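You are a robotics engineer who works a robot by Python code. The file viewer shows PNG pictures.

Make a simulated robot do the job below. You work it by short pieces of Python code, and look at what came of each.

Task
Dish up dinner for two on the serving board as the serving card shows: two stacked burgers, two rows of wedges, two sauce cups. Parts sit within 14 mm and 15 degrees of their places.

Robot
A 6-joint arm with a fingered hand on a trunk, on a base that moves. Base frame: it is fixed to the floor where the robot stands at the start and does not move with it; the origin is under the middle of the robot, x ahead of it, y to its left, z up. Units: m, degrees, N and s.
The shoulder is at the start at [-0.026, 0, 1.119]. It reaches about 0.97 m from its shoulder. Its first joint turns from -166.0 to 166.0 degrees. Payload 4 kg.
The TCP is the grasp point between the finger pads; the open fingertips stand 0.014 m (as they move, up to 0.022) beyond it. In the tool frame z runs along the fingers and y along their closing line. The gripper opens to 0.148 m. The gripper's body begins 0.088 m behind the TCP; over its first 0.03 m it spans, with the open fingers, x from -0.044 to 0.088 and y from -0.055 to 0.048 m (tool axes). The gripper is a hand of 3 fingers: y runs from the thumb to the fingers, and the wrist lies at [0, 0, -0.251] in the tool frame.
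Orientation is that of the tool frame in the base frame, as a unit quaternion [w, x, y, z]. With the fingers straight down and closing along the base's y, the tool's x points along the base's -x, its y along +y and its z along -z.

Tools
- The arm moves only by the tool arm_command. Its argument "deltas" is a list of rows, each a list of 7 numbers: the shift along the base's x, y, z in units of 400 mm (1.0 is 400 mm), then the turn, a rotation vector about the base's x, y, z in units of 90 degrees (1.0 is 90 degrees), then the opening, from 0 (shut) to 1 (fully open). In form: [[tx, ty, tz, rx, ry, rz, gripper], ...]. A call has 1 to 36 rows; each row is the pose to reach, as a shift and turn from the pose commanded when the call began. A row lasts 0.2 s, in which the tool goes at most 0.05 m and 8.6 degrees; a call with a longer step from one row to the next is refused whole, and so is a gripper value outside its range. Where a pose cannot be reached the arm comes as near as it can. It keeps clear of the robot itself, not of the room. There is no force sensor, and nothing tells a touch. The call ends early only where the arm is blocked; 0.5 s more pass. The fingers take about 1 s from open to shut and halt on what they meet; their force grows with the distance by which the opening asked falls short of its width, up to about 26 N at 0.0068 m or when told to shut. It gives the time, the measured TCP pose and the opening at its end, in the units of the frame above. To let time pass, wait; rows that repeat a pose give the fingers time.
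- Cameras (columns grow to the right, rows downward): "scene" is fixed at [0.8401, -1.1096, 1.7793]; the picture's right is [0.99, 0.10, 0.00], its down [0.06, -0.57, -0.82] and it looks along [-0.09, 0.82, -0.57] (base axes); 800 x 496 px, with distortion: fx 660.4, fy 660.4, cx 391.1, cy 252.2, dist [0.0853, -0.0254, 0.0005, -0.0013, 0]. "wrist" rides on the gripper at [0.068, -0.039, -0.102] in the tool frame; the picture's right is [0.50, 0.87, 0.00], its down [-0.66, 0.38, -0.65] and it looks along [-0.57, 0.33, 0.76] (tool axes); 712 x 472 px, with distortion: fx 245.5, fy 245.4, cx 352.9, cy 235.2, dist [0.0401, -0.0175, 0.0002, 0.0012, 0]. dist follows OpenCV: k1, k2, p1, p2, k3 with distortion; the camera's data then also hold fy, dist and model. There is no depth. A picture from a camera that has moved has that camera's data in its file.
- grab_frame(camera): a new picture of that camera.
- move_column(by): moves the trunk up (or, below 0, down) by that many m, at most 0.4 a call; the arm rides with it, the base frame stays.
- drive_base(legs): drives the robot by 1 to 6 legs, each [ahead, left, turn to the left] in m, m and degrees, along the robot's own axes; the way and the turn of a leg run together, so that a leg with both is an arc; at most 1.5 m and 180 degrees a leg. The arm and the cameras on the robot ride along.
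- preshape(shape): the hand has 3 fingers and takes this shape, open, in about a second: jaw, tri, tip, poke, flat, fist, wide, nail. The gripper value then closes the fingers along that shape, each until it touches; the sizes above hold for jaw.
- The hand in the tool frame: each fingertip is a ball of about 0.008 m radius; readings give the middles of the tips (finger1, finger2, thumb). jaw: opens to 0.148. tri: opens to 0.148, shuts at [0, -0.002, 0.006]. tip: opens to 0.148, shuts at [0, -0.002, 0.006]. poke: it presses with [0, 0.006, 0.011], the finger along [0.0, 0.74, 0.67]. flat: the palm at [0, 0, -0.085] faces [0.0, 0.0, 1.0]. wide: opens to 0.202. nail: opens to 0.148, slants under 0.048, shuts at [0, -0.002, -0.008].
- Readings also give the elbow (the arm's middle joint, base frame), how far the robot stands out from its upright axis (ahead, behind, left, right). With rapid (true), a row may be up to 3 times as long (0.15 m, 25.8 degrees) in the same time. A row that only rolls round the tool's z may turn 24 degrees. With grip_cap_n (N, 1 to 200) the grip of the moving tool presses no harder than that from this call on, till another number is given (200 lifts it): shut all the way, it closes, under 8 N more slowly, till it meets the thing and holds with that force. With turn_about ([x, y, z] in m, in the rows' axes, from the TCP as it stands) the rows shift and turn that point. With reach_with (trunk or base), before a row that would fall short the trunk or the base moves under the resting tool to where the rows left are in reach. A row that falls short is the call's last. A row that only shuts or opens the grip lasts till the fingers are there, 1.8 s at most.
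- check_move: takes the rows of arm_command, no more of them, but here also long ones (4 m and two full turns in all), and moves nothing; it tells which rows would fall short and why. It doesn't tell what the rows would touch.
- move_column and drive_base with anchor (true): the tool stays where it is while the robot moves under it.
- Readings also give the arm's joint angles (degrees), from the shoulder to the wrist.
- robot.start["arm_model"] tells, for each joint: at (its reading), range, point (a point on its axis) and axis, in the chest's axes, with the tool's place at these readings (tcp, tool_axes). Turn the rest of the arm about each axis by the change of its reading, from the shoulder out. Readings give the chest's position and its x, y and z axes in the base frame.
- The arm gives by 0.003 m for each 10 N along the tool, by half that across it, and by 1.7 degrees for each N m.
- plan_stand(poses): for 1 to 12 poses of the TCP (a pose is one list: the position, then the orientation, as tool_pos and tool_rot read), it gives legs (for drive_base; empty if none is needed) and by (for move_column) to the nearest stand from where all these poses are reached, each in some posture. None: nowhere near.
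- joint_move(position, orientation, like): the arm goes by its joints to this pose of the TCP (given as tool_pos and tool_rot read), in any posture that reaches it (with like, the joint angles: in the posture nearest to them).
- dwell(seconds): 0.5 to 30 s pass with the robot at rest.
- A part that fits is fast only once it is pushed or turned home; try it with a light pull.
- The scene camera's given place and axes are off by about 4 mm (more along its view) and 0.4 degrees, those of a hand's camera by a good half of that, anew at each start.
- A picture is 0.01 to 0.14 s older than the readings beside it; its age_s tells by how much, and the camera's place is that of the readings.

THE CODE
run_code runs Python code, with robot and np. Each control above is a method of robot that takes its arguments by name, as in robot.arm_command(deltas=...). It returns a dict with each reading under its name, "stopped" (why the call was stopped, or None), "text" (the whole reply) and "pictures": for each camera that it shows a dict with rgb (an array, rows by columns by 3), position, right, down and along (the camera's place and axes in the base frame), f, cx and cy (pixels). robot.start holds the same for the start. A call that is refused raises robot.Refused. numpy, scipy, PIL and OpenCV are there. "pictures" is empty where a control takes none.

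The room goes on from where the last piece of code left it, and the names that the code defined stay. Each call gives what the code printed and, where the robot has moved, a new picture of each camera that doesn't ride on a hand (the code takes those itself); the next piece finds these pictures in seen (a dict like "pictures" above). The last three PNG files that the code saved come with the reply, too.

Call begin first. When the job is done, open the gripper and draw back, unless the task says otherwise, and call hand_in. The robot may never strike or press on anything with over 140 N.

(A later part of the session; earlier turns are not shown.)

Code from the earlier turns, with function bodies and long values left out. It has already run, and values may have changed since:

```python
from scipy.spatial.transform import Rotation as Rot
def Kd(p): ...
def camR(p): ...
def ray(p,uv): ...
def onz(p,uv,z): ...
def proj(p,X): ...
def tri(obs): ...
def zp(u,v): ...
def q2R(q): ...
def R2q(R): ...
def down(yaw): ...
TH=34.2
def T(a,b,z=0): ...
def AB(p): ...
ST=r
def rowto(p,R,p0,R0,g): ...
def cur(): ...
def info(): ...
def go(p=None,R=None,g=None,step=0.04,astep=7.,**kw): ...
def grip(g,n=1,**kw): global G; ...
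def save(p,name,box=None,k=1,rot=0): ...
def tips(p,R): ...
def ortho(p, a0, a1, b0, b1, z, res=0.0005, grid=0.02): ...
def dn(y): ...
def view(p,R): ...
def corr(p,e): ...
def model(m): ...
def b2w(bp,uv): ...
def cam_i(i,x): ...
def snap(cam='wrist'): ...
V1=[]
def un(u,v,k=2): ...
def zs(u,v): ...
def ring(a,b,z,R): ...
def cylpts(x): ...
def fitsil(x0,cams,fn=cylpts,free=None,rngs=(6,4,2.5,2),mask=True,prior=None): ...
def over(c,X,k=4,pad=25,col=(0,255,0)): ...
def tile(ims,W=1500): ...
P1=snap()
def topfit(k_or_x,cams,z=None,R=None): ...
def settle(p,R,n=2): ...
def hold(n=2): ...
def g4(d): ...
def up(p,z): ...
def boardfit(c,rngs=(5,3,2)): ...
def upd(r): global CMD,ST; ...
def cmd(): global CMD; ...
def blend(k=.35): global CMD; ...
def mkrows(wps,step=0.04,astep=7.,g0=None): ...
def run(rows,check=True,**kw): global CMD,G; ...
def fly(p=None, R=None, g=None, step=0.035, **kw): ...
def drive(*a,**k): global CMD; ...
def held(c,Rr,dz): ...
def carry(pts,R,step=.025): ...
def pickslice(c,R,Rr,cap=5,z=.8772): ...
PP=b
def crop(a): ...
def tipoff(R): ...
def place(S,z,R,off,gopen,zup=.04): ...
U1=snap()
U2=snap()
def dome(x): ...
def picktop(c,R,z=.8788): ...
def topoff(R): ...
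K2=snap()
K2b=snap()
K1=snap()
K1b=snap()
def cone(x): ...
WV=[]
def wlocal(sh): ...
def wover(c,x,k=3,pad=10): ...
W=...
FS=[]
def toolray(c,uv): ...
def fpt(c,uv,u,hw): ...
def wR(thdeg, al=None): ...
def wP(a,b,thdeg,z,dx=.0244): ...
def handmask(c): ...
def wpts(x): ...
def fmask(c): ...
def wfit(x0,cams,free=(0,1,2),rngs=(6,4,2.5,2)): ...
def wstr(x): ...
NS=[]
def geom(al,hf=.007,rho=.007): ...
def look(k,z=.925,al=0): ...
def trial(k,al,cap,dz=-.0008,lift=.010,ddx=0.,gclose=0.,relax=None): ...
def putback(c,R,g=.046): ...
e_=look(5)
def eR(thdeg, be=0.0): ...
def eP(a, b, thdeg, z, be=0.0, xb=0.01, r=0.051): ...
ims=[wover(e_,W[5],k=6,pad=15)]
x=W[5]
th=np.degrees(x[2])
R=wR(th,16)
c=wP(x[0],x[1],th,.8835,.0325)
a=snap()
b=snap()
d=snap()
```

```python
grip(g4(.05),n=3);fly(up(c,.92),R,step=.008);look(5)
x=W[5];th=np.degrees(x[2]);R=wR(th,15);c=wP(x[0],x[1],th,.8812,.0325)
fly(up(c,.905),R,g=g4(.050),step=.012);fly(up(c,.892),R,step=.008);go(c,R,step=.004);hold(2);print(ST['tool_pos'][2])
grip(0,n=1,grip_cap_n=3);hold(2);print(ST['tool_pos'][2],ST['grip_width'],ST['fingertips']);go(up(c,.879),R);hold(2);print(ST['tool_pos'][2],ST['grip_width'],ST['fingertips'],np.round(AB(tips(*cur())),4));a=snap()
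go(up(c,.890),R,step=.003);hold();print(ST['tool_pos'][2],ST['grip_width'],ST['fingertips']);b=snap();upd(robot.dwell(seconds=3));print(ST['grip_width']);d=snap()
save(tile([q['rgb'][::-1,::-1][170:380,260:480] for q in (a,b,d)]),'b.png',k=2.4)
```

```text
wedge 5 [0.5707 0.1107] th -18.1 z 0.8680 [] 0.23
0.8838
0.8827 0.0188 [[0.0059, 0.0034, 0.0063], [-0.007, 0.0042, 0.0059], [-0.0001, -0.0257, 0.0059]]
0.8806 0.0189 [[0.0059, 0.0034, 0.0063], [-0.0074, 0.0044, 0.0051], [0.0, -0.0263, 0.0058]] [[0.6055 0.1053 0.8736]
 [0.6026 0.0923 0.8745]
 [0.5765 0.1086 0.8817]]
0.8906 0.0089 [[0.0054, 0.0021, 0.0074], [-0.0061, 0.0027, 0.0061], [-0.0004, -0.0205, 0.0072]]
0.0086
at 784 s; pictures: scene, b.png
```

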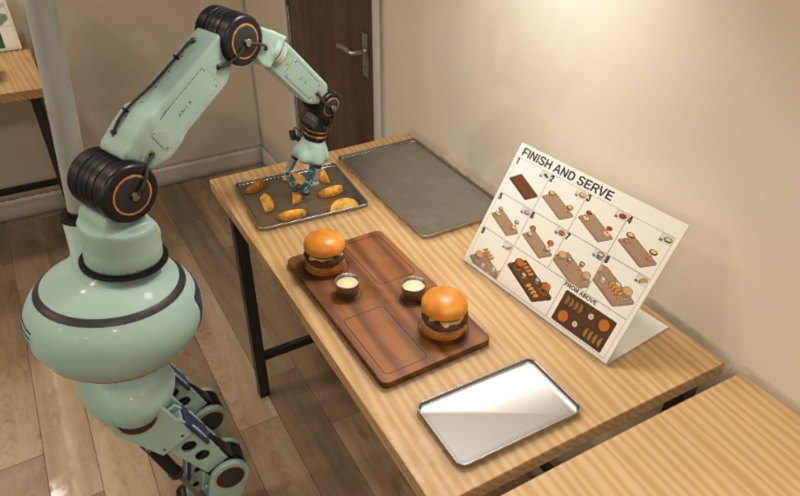

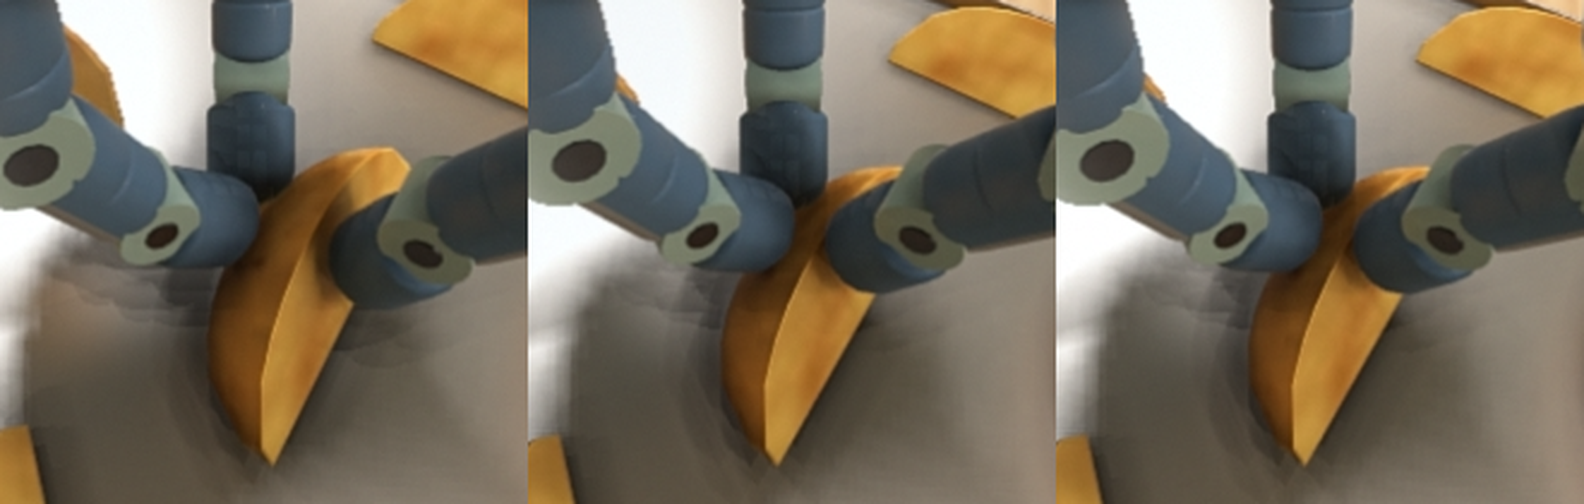

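```python
grip(g4(.05),n=3);fly(up(c,.93),R,step=.008);look(5)
x=W[5];th=np.degrees(x[2]);BE=22
fly(up(c,.99),dn(-60));fly(None,dn(20));R=eR(th,BE);c=eP(x[0],x[1],th,.8725,BE,xb=.005)
fly(c+[0,0,.06],R,g=g4(.10));fly(c+[0,0,.025],R,step=.012);info();print(np.round(AB(tips(*cur())),4))
e_=fmask(snap());x,e=wfit(W[5],[e_]);print(wstr(x),e)
save(e_,'a.png',k=2,rot=180)
```

```text
wedge 5 [0.5732 0.1125] th -21.0 z 0.8680 [] 0.26
t 798.2 tcpAB [0.5974 0.103  0.9121] rot [-18.4 -12.1  70.8] w 0.0992 J [-38.1, 34.1, 0.0, 109.6, -50.6, 29.3, -77.0] base [ 0.15  -0.158] -0.3
[[0.5566 0.0648 0.8948]
 [0.5923 0.1584 0.8961]
 [0.6488 0.0832 0.9279]]
[0.5715 0.112 ] th -20.4 z 0.8680 [] 0.19229435922877225
at 798 s; pictures: scene, a.png
```

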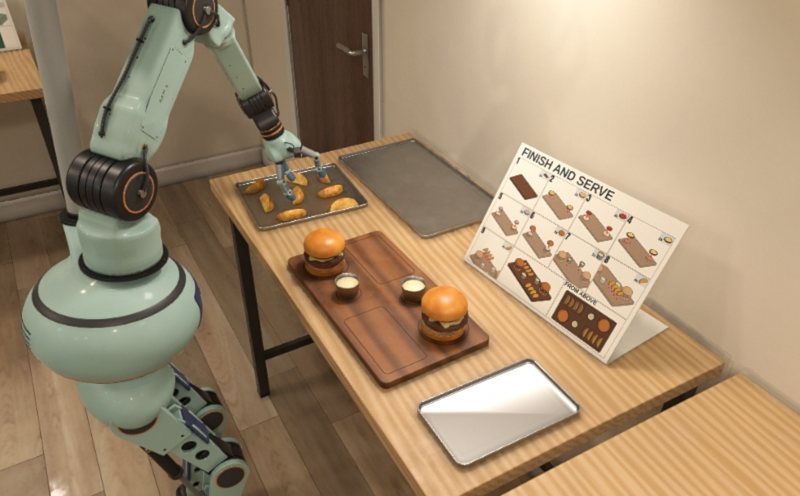

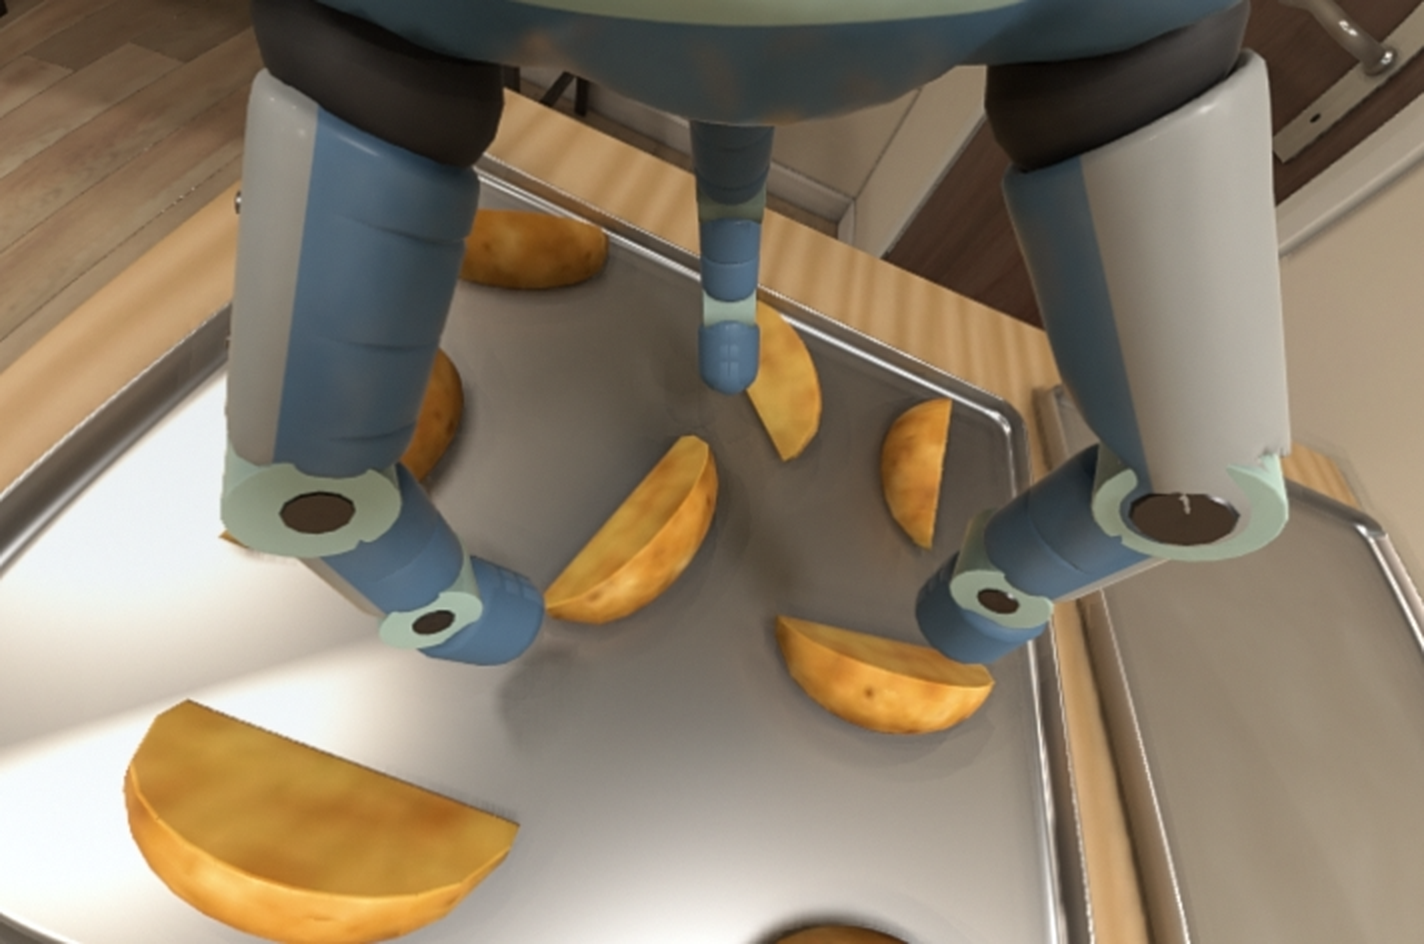

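```python
def rel(dp,dR=None,step=.004):
    p,R_=cmd();go(p+dp,R_ if dR is None else dR*R_,step=step)
def ealign(k,be,xb,z,n=2):
    for i in range(n):
        e_=fmask(snap());x,e=wfit(W[k],[e_],rngs=(5,3,2));W[k]=x;th=np.degrees(x[2])
        p,R_=cur();dp=eP(x[0],x[1],th,z,be,xb)-p;dR=eR(th,be)*R_.inv();dp[2]=0
        print('align',wstr(x),round(e,2),np.round(AB(dp)*1000,1),np.round(dR.as_rotvec(degrees=True),1))
        if np.linalg.norm(dp)<.0006 and np.degrees(dR.magnitude())<.8:break
        rel(dp,dR);hold(2)
    return e_
W[5][:3]=[.5723,.1122,np.radians(-20.6)];x=W[5];th=-20.6;R=eR(th,BE);c=eP(x[0],x[1],th,.8725,BE,xb=.005)
fly(c+[0,0,.004],R,step=.006);ealign(5,BE,.005,.8725)
rel([0,0,-.0045]);hold(2);print(np.round(AB(tips(*cur())),4),ST['tool_pos'][2]-cmd()[0][2]);a0=snap()
grip(0,n=1,grip_cap_n=4);hold(3);print(ST['grip_width'],ST['fingertips'],np.round(AB(tips(*cur())),4));a=snap()
save(tile([q['rgb'][::-1,::-1][150:370,180:560] for q in (a0,a)]),'b.png',k=2)
```

```text
align [0.5725 0.1118] th -20.5 z 0.8680 [] 0.18 [ 0.2 -0.1  0. ] [ 0.  -0.   0.1]
[[0.5552 0.0627 0.8749]
 [0.591  0.157  0.8744]
 [0.6478 0.0819 0.9058]] 0.003394878681320712
0.08 [[0.0439, 0.023, 0.0063], [-0.0435, 0.0232, 0.0065], [0.0004, -0.0474, 0.0058]] [[0.5632 0.068  0.8739]
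 [0.5938 0.1499 0.8736]
 [0.6395 0.0859 0.9005]]
at 807 s; pictures: scene, b.png
```

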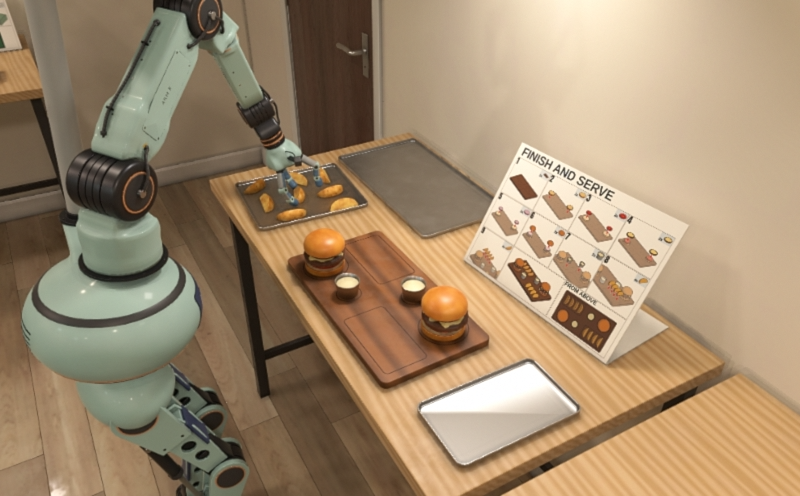

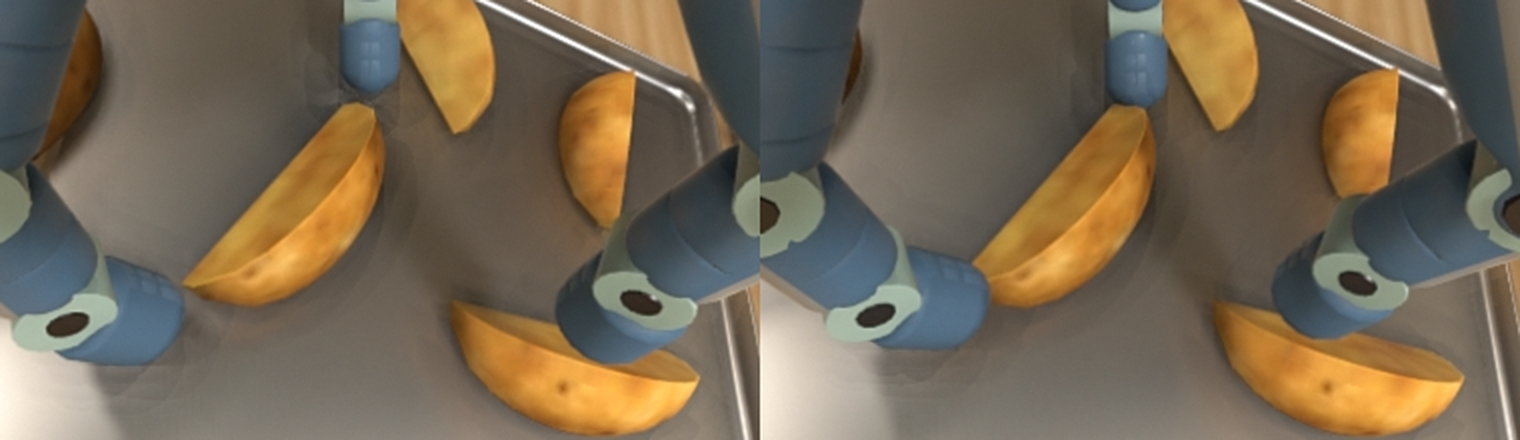

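```python
rel([0,0,.012],step=.003);hold();print(ST['grip_width'],ST['fingertips'],np.round(AB(tips(*cur())),4));b=snap();upd(robot.dwell(seconds=3));print(ST['grip_width']);d=snap()
save(tile([q['rgb'][::-1,::-1][150:370,180:560] for q in (a,b,d)],800),'b.png',k=2)
```

```text
0.0215 [[0.0132, 0.0083, 0.0056], [-0.0172, 0.0104, 0.0068], [-0.0002, -0.0194, 0.0062]] [[0.588  0.0911 0.8907]
 [0.5973 0.1201 0.8888]
 [0.617  0.0945 0.9005]]
0.0
at 815 s; pictures: scene, b.png
```

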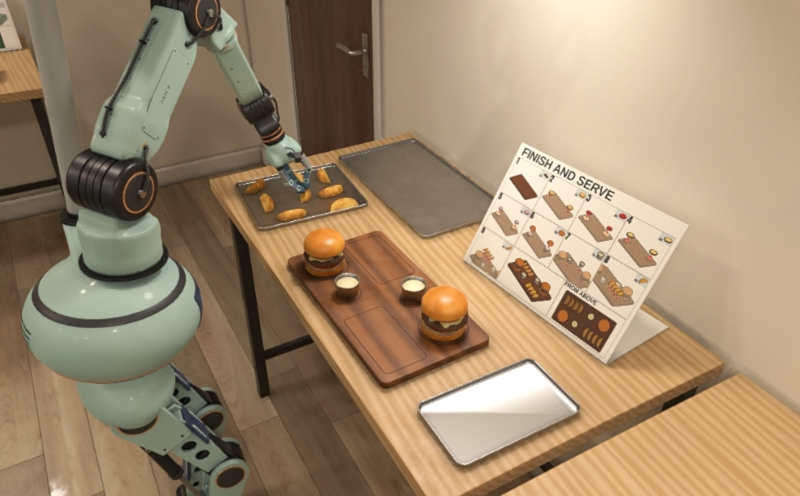

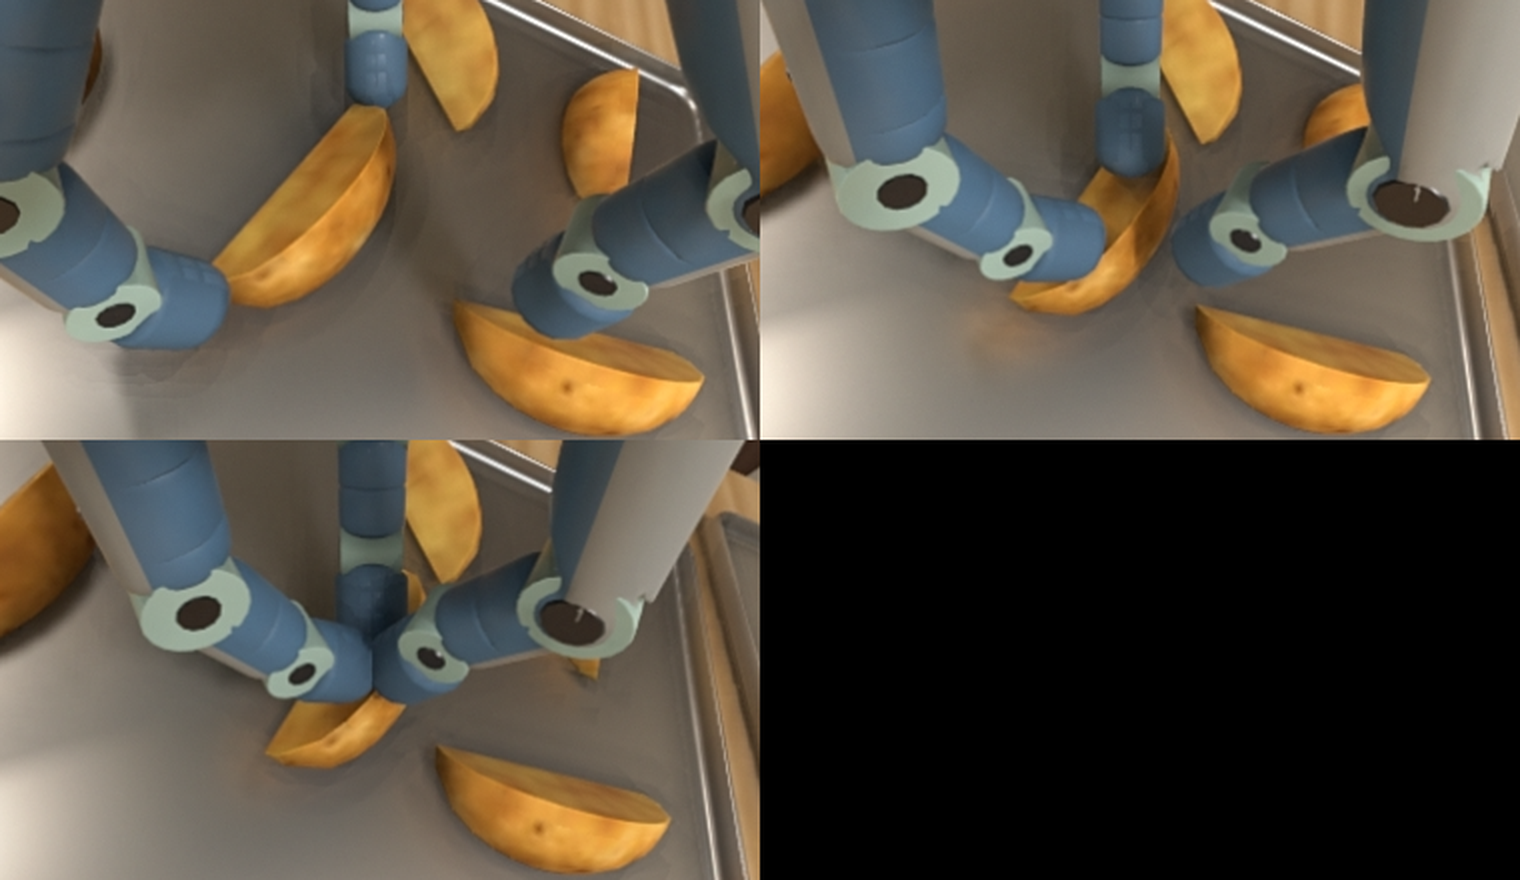

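```python
rel([0,0,.06],step=.012);fly(T(.58,.10,1.0),dn(60),g=.6);fly(None,dn(-30))
ims=[]
for sh in ('flat','fist','poke','wide'):
    upd(robot.preshape(shape=sh));G=1.;print(sh,ST['grip_width'],ST['fingertips']);ims.append(snap()['rgb'][::-1,::-1][::2,::2])
    for g in (.5,.2):
        grip(g,n=5,grip_cap_n=200);print(g,ST['grip_width'],ST['fingertips']);ims.append(snap()['rgb'][::-1,::-1][::2,::2])
upd(robot.preshape(shape='jaw'));G=1.
save(tile(ims,1100),'a.png',k=1.4)
e_=snap();save(ortho(e_,.46,.75,-.05,.27,.868,res=.0004),'c.png')
```

```text
flat 0.0002 [[0.0169, 0.0152, 0.0158], [-0.0207, 0.0101, 0.0149], [-0.0002, 0.0305, -0.009]]
0.5 0.0002 [[0.0129, 0.0124, 0.0153], [-0.0158, 0.0078, 0.0147], [0.0002, 0.0327, -0.0114]]
0.2 0.0002 [[0.0129, 0.0124, 0.0153], [-0.0158, 0.0078, 0.0147], [0.0002, 0.0327, -0.0114]]
fist 0.0002 [[-0.0157, -0.0089, -0.0182], [0.0143, -0.0189, -0.04], [0.0, 0.0364, -0.0394]]
0.5 0.0002 [[-0.0172, -0.009, -0.0198], [0.0149, -0.0195, -0.0415], [0.0002, 0.0358, -0.0406]]
0.2 0.0002 [[-0.0172, -0.009, -0.0198], [0.0155, -0.0187, -0.0418], [0.0, 0.0363, -0.0399]]
poke 0.0002 [[0.0151, 0.0076, -0.0301], [-0.0146, 0.0082, -0.029], [-0.0001, 0.0019, 0.0049]]
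0.5 0.0002 [[0.0159, 0.009, -0.0323], [-0.0171, 0.0105, -0.0328], [0.0, 0.0002, 0.006]]
0.2 0.0002 [[0.0159, 0.009, -0.0323], [-0.0171, 0.0105, -0.0328], [0.0, 0.0002, 0.006]]
wide 0.2013 [[0.0931, 0.0538, -0.01], [-0.0942, 0.0544, -0.0091], [-0.0007, -0.1081, -0.0134]]
0.5 0.0996 [[0.0512, 0.0293, 0.0059], [-0.0516, 0.0291, 0.0053], [0.0004, -0.0576, 0.0059]]
0.2 0.0407 [[0.0245, 0.014, 0.0063], [-0.0242, 0.0143, 0.0058], [0.0002, -0.0279, 0.0061]]
at 868 s; pictures: scene, a.png, c.png
```

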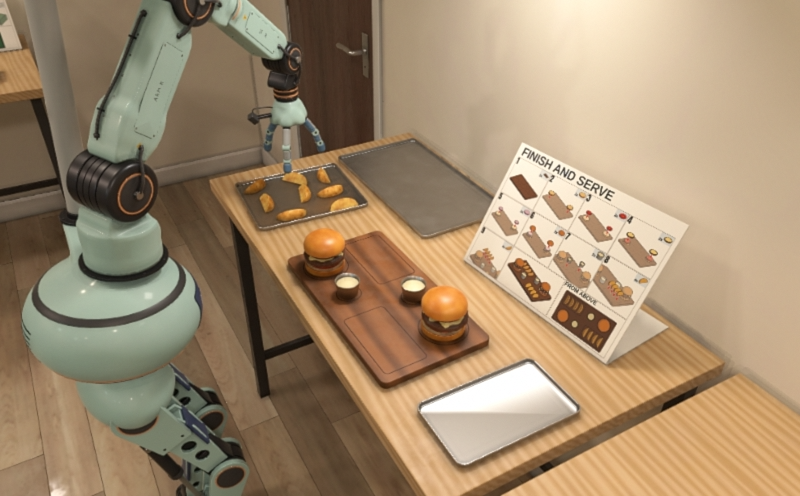

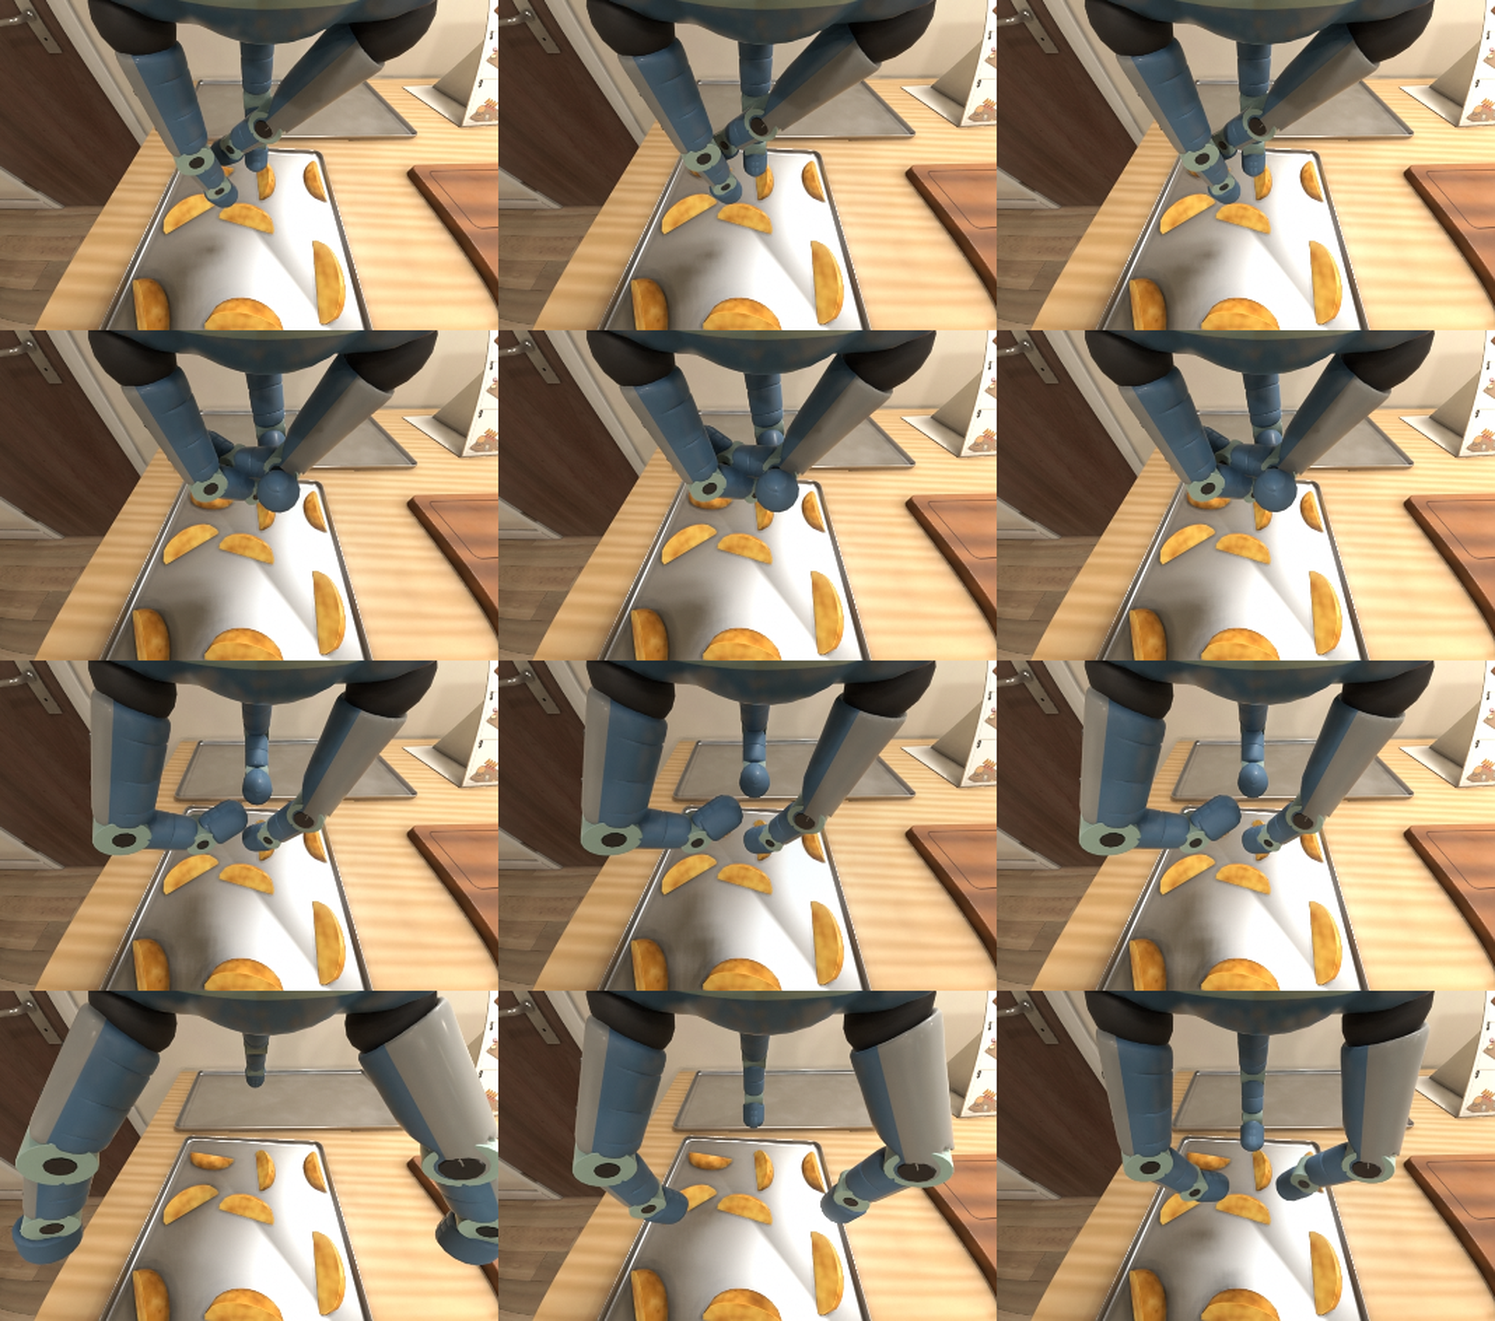

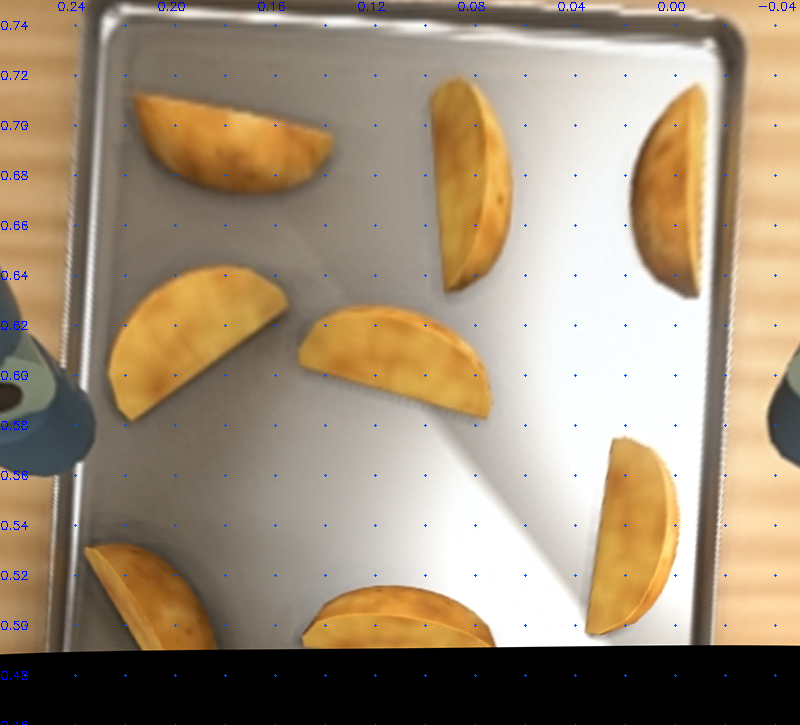

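```python
W[5][:3]=[.593,.112,np.radians(-16)];W[5],e=wfit(W[5],[e_]);print(wstr(W[5]),e)
def crop2(q): return q['rgb'][::-1,::-1][150:370,260:480]
def lifttest(h=.010,step=.003,wait=2):
    a=snap();print('shut',ST['tool_pos'][2],ST['grip_width'],ST['fingertips'])
    rel([0,0,h],step=step);hold();print('up',ST['tool_pos'][2],ST['grip_width'],ST['fingertips']);b=snap();upd(robot.dwell(seconds=wait));print(ST['grip_width']);d=snap()
    save(tile([crop2(q) for q in (a,b,d)]),'b.png',k=2.3);return a,b,d
fly(T(.52,.10,.96),dn(-98));look(4)
upd(robot.preshape(shape='nail'));G=1.;grip(g4(.047),n=5)
x=W[4];th=np.degrees(x[2]);R=wR(th,12);c=wP(x[0],x[1],th,.8658,.030)
fly(up(c,.895),R,step=.012);fly(up(c,.876),R,step=.008);go(c,R,step=.004);hold(2);print(ST['tool_pos'][2],np.round(AB(tips(*cur())),4))
grip(0,n=1,grip_cap_n=5);hold(3);print(np.round(AB(tips(*cur())),4));a,b,d=lifttest()
```

```text
[0.5932 0.1132] th -15.9 z 0.8680 [] 0.1208090568577509
wedge 4 [0.4863 0.109 ] th -8.3 z 0.8680 [] 0.2
0.8671 [[0.535  0.1279 0.8717]
 [0.5269 0.0746 0.8717]
 [0.4856 0.1072 0.8807]]
[[0.5311 0.1209 0.8743]
 [0.5259 0.0863 0.8739]
 [0.4946 0.1094 0.8795]]
shut 0.8671 0.028 [[0.0167, 0.011, -0.0097], [-0.0182, 0.0109, -0.0092], [0.0001, -0.0238, -0.0076]]
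up 0.8759 0.0148 [[0.0068, 0.0064, -0.0074], [-0.0144, 0.0084, -0.0084], [-0.0002, -0.0198, -0.0081]]
0.0131
at 888 s; pictures: scene, b.png
```

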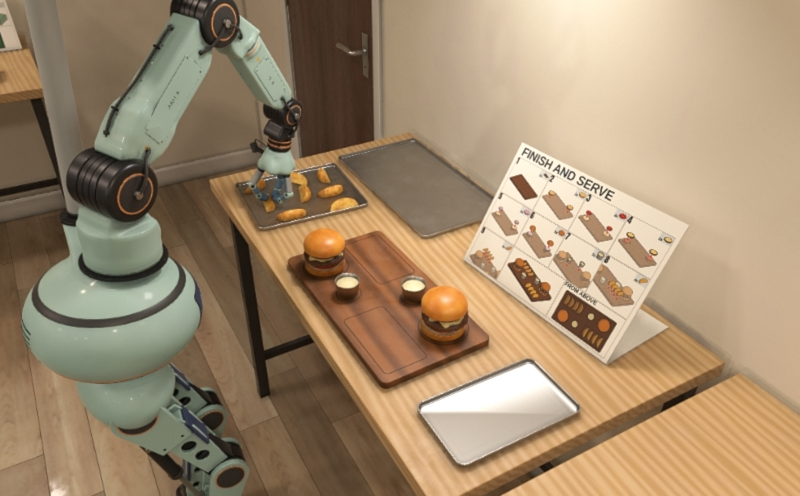

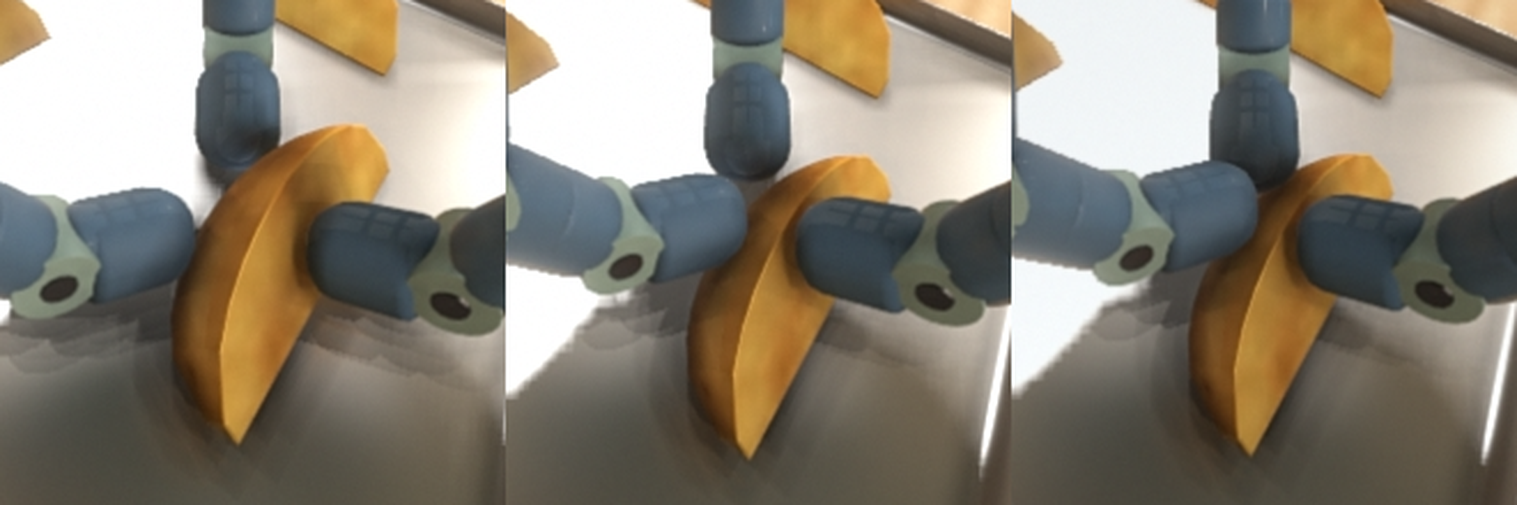

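```python
def reopen(w=.047):
    rel([0,0,-.005],step=.003);grip(g4(w),n=3);rel([0,0,.04],step=.01)
def look(k,z=.92,al=0,flip=False):
    x=W[k];th=np.degrees(x[2]);R=wR(th+180*flip,al);fly(wP(x[0],x[1],th,z,.02),R,g=g4(.047));e_=fmask(snap());x,e=wfit(W[k],[e_],rngs=(12,8,5,3,2));W[k]=x;print('wedge',k,wstr(x),round(e,2));return e_
reopen();W[4][0]+=.007;e_=look(4);save(wover(e_,W[4],k=4,pad=30),'a.png')
x=W[4];th=np.degrees(x[2]);R=wR(th,-2);c=wP(x[0],x[1],th,.8605,.018)
fly(up(c,.89),R,step=.012);fly(up(c,.874),R,step=.008);go(c,R,step=.004);hold(2);print(ST['tool_pos'][2],np.round(AB(tips(*cur())),4));a0=snap()
grip(0,n=1,grip_cap_n=7);hold(3);print(np.round(AB(tips(*cur())),4));a,b,d=lifttest(.014)
save(tile([crop2(q) for q in (a0,a,d)]),'b.png',k=2.3)
```

```text
wedge 4 [0.4894 0.108 ] th -8.1 z 0.8680 [] 0.18
0.863 [[0.5268 0.1304 0.8717]
 [0.5196 0.0765 0.8716]
 [0.4755 0.1112 0.8712]]
[[0.5232 0.1221 0.8728]
 [0.5172 0.0834 0.8726]
 [0.4813 0.1079 0.8714]]
shut 0.8634 0.0344 [[0.019, 0.0133, -0.009], [-0.0202, 0.0128, -0.0088], [-0.0009, -0.0262, -0.0089]]
up 0.8763 0.0195 [[0.0112, 0.0076, -0.0091], [-0.0117, 0.0076, -0.0094], [0.0009, -0.0184, -0.0075]]
0.0184
at 903 s; pictures: scene, a.png, b.png
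```

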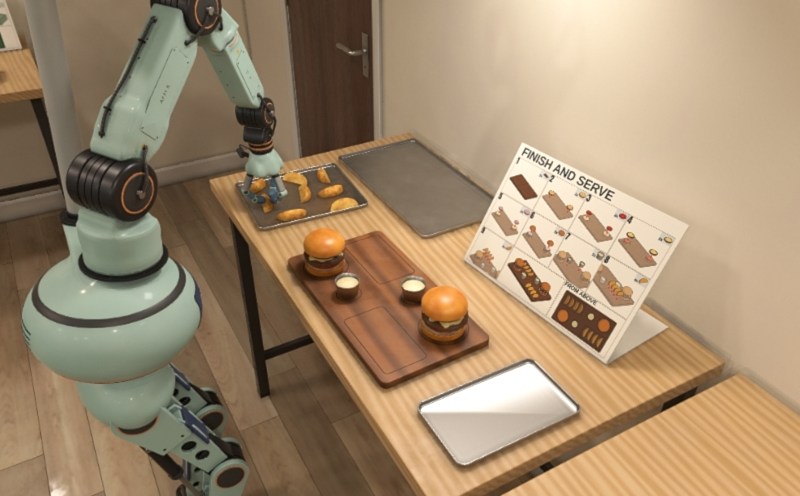

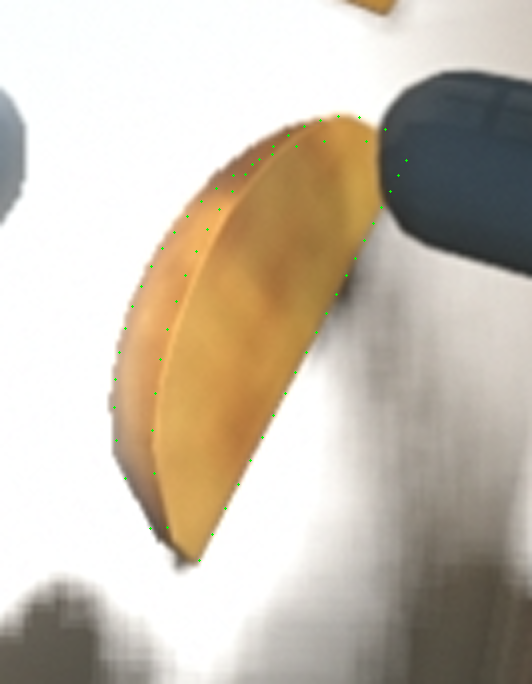

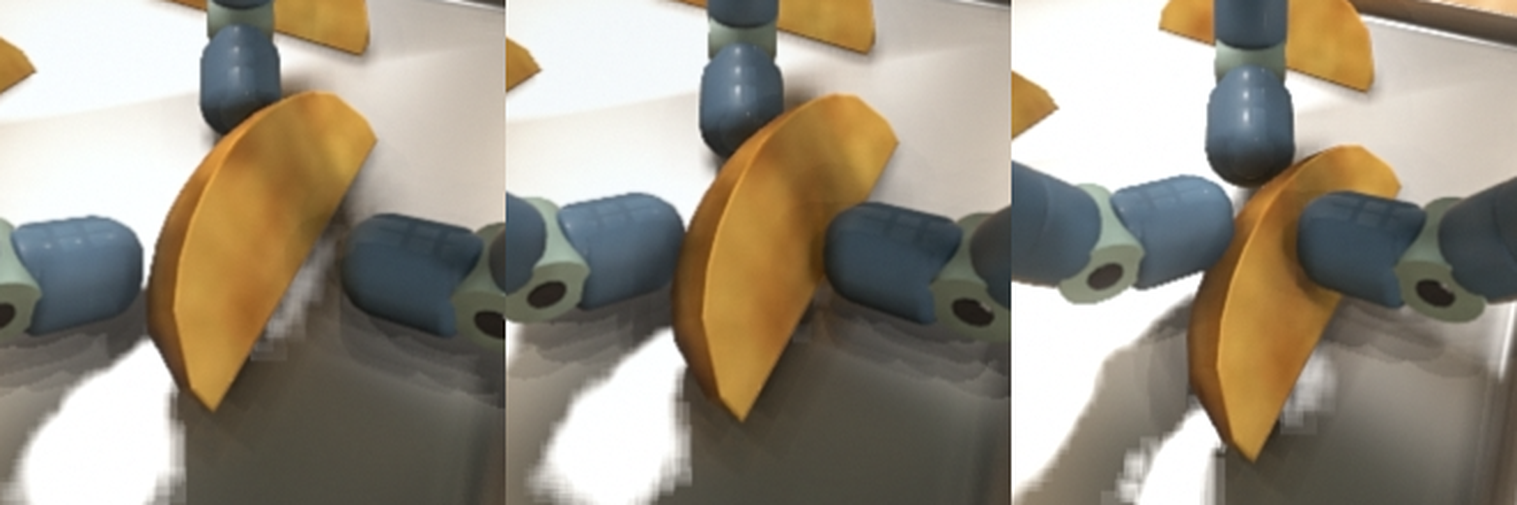

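```python
reopen();look(4);rel([0,0,.03],step=.02);upd(robot.preshape(shape='jaw'));G=1.
MID=np.array([.866,-.5,0])
def eR(thdeg,be=0.,side=1):   # side=1: the free finger on the skin side; raised by be
    return Rot.from_euler('z',TH+thdeg+(0 if side==1 else 180),degrees=True)*Rot.from_euler('y',-be,degrees=True)*down(-30)
def eP(a,b,thdeg,z,be=0.,xb=.0035,r=.050,side=1):
    t=np.radians(thdeg);return T(a+xb*np.cos(t),b+xb*np.sin(t),z)-eR(thdeg,be,side).apply(MID*r/2+[0,0,.006])
def ealign(k,be,xb,z,n=2,side=1):
    for i in range(n+1):
        e_=fmask(snap());x,e=wfit(W[k],[e_],rngs=(5,3,2));W[k]=x;th=np.degrees(x[2])
        p,R_=cur();dR=eR(th,be,side)*R_.inv();dp=eP(x[0],x[1],th,z,be,xb,side=side)-p;dp[2]=0
        print('align',wstr(x),round(e,2),np.round(AB(dp)*1000,1),np.round(dR.as_rotvec(degrees=True),1))
        if i==n or (np.linalg.norm(dp)<.0005 and np.degrees(dR.magnitude())<.6):break
        rel(dp,dR);hold(2)
    return e_
def wtips(k):
    x=W[k];q=AB(tips(*cur()));d=q[:,:2]-x[:2];c_,s_=np.cos(x[2]),np.sin(x[2]);return np.round(np.c_[d@[c_,s_],d@[-s_,c_],q[:,2]],4)
x=W[4];th=np.degrees(x[2]);BE=5;R=eR(th,BE);c=eP(x[0],x[1],th,.8725,BE)
fly(c+[0,0,.05],R,g=g4(.097));fly(c+[0,0,.02],R,step=.012);ealign(4,BE,.0035,.8725,n=0);x=W[4];th=np.degrees(x[2]);R=eR(th,BE);c=eP(x[0],x[1],th,.8725,BE)
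fly(c+[0,0,.003],R,step=.006);e_=ealign(4,BE,.0035,.8725);print(wtips(4));save(e_,'a.png',k=2,rot=180)
```

```text
wedge 4 [0.484 0.11 ] th -8.7 z 0.8680 [] 0.3
align [0.4838 0.1098] th -8.2 z 0.8680 [] 0.25 [0.4 0.9 0. ] [ 0.1 -0.1  0.6]
align [0.4835 0.1094] th -8.2 z 0.8680 [] 0.21 [ 0.3 -1.6  0. ] [ 0.2 -0.1  0.1]
align [0.4824 0.1089] th -8.2 z 0.8680 [] 0.18 [-1.   0.6  0. ] [ 0.2 -0.1  0.2]
align [0.4835 0.1086] th -8.1 z 0.8680 [] 0.27 [ 1.3 -1.3  0. ] [-0.3  0.2 -0.3]
[[-1.800e-03  4.910e-02  8.755e-01]
 [ 8.210e-02  1.000e-03  8.824e-01]
 [-7.000e-04 -4.740e-02  8.744e-01]]
at 918 s; pictures: scene, a.png
```

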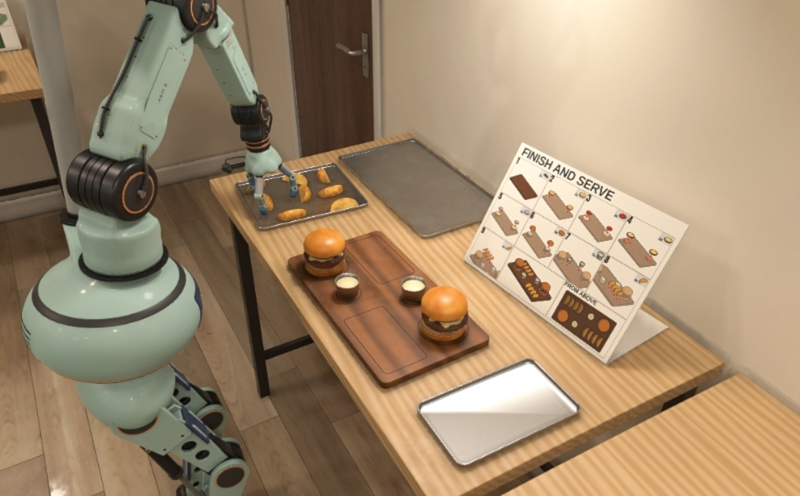

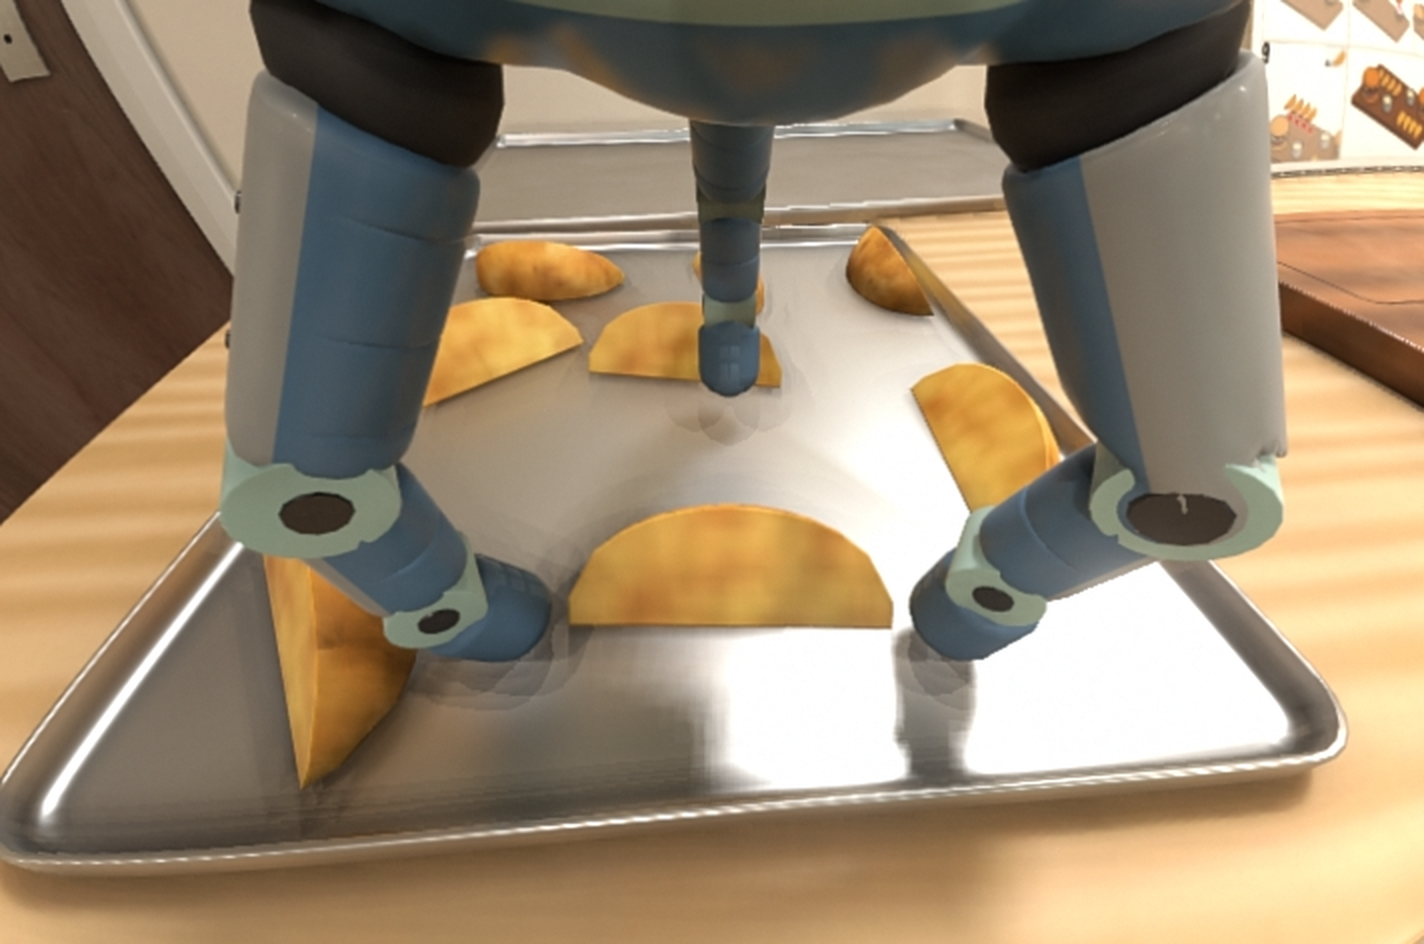

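```python
allv=[v for v in [a,b,d,a0,e_,P1,PP,U1,U2,K1,K2,K1b,K2b]+WV+V1+NS+FS if 'tcp' in v]
HP=np.array([v['R'].inv().apply(v['position']-v['tcp']) for v in allv]);HR=Rot.concatenate([v['R'].inv()*Rot.from_matrix(camR(v).T) for v in allv])
print(HP.mean(0),HP.std(0),np.degrees((HR*HR.mean().inv()).as_rotvec()).std(0));HP=HP.mean(0);HR=HR.mean()
_snap=snap
def snap(cam='wrist'):
    w=_snap(cam)
    if cam=='wrist':
        w['position']=w['tcp']+w['R'].apply(HP);w['right'],w['down'],w['along']=(w['R']*HR).as_matrix().T
    return w
np.set_printoptions(suppress=True)
rel([0,0,-.002]);hold(2);e_=ealign(4,BE,.0048,.8725,n=2);print(wtips(4))
rel([0,0,-.002]);hold(2);print(wtips(4),ST['tool_pos'][2]-cmd()[0][2]);a0=snap()
grip(0,n=1,grip_cap_n=4);hold(3);print(wtips(4));a,b,d=lifttest(.008,.002)
def crop3(q): return q['rgb'][::-1,::-1][220:350,200:530]
save(tile([crop3(q) for q in (a0,a,b,d)],700),'b.png',k=2.3)
```

```text
[ 0.06863259 -0.03782823 -0.10224927] [0.00099666 0.00075384 0.00075814] [0.07016754 0.06107027 0.0819585 ]
align [0.4844 0.1089] th -8.2 z 0.8680 [] 0.28 [ 2.4 -0.9  0. ] [-0.3  0.1 -0.3]
align [0.4841 0.1087] th -8.0 z 0.8680 [] 0.2 [-0.8  0.8  0. ] [-0.3  0.1 -0.2]
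align [0.483  0.1083] th -8.1 z 0.8680 [] 0.26 [ 0.2 -0.7  0. ] [0.3 0.3 0.3]
[[ 0.0015  0.0497  0.8742]
 [ 0.0846  0.      0.881 ]
 [ 0.0013 -0.0477  0.8736]]
[[ 0.0024  0.0511  0.8746]
 [ 0.0854  0.0012  0.8809]
 [ 0.0021 -0.0463  0.8733]] 0.002378591016427678
[[ 0.0041  0.0486  0.8742]
 [ 0.0586  0.0016  0.879 ]
 [ 0.0043 -0.043   0.8739]]
shut 0.8825 0.0773 [[0.0461, 0.027, 0.006], [-0.0248, 0.0141, 0.006], [-0.0003, -0.0519, 0.0064]]
up 0.8881 0.0527 [[0.0369, 0.0227, 0.0054], [-0.0019, 0.002, 0.0055], [-0.0002, -0.044, 0.0066]]
0.0511
at 928 s; pictures: scene, b.png
```

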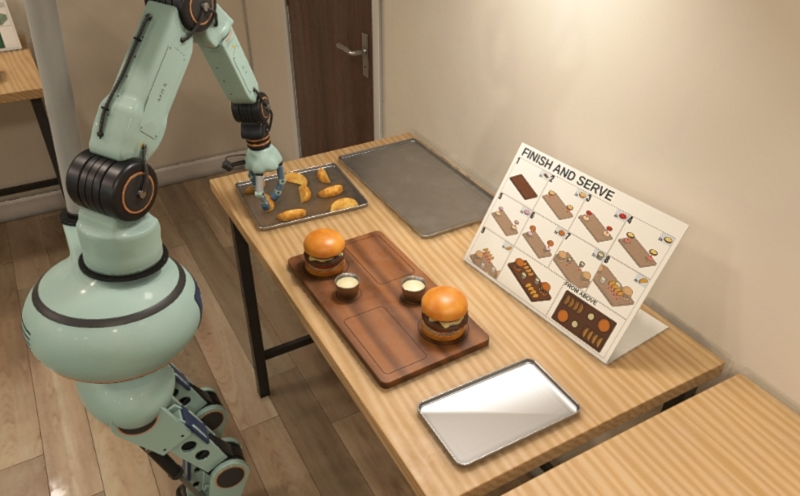

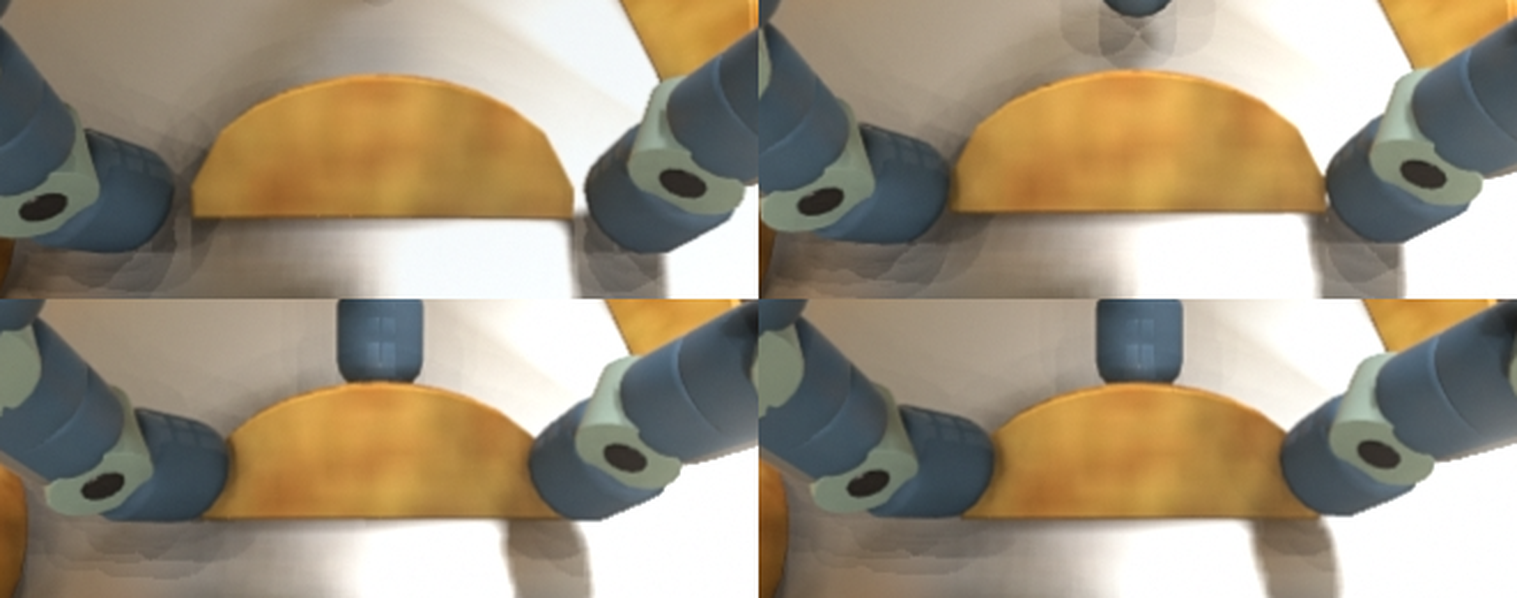

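```python
for q in (a0,a,b,d):
    x,e=wfit(W[4],[fmask(q)],free=(0,1,2,3),rngs=(10,6,3,2));print(wstr(x),round(e,2),q['tcp'][2])
rel([0,0,.004],step=.002);hold(3);print(ST['grip_width'],ST['fingertips']);q=fmask(snap());x,e=wfit(x,[q],free=(0,1,2,3),rngs=(10,6,3,2));print(wstr(x),e,q['tcp'][2])
save(tile([crop3(d),crop3(q)],700),'b.png',k=2.3)
```

```text
[0.4837 0.1093] th -8.2 z 0.8694 [] 0.29 0.8824
[0.4849 0.1101] th -8.0 z 0.8697 [] 0.13 0.8825
[0.4851 0.1097] th -7.8 z 0.8699 [] 0.07 0.8881
[0.4868 0.1089] th -7.9 z 0.8688 [] 0.12 0.8879
0.0449 [[0.0327, 0.0196, 0.0046], [0.0005, -0.0001, 0.0053], [0.0002, -0.0394, 0.0059]]
[0.4842 0.1065] th -6.9 z 0.8678 [] 0.18809280013707538 0.8917
at 930 s; pictures: scene, b.png
```

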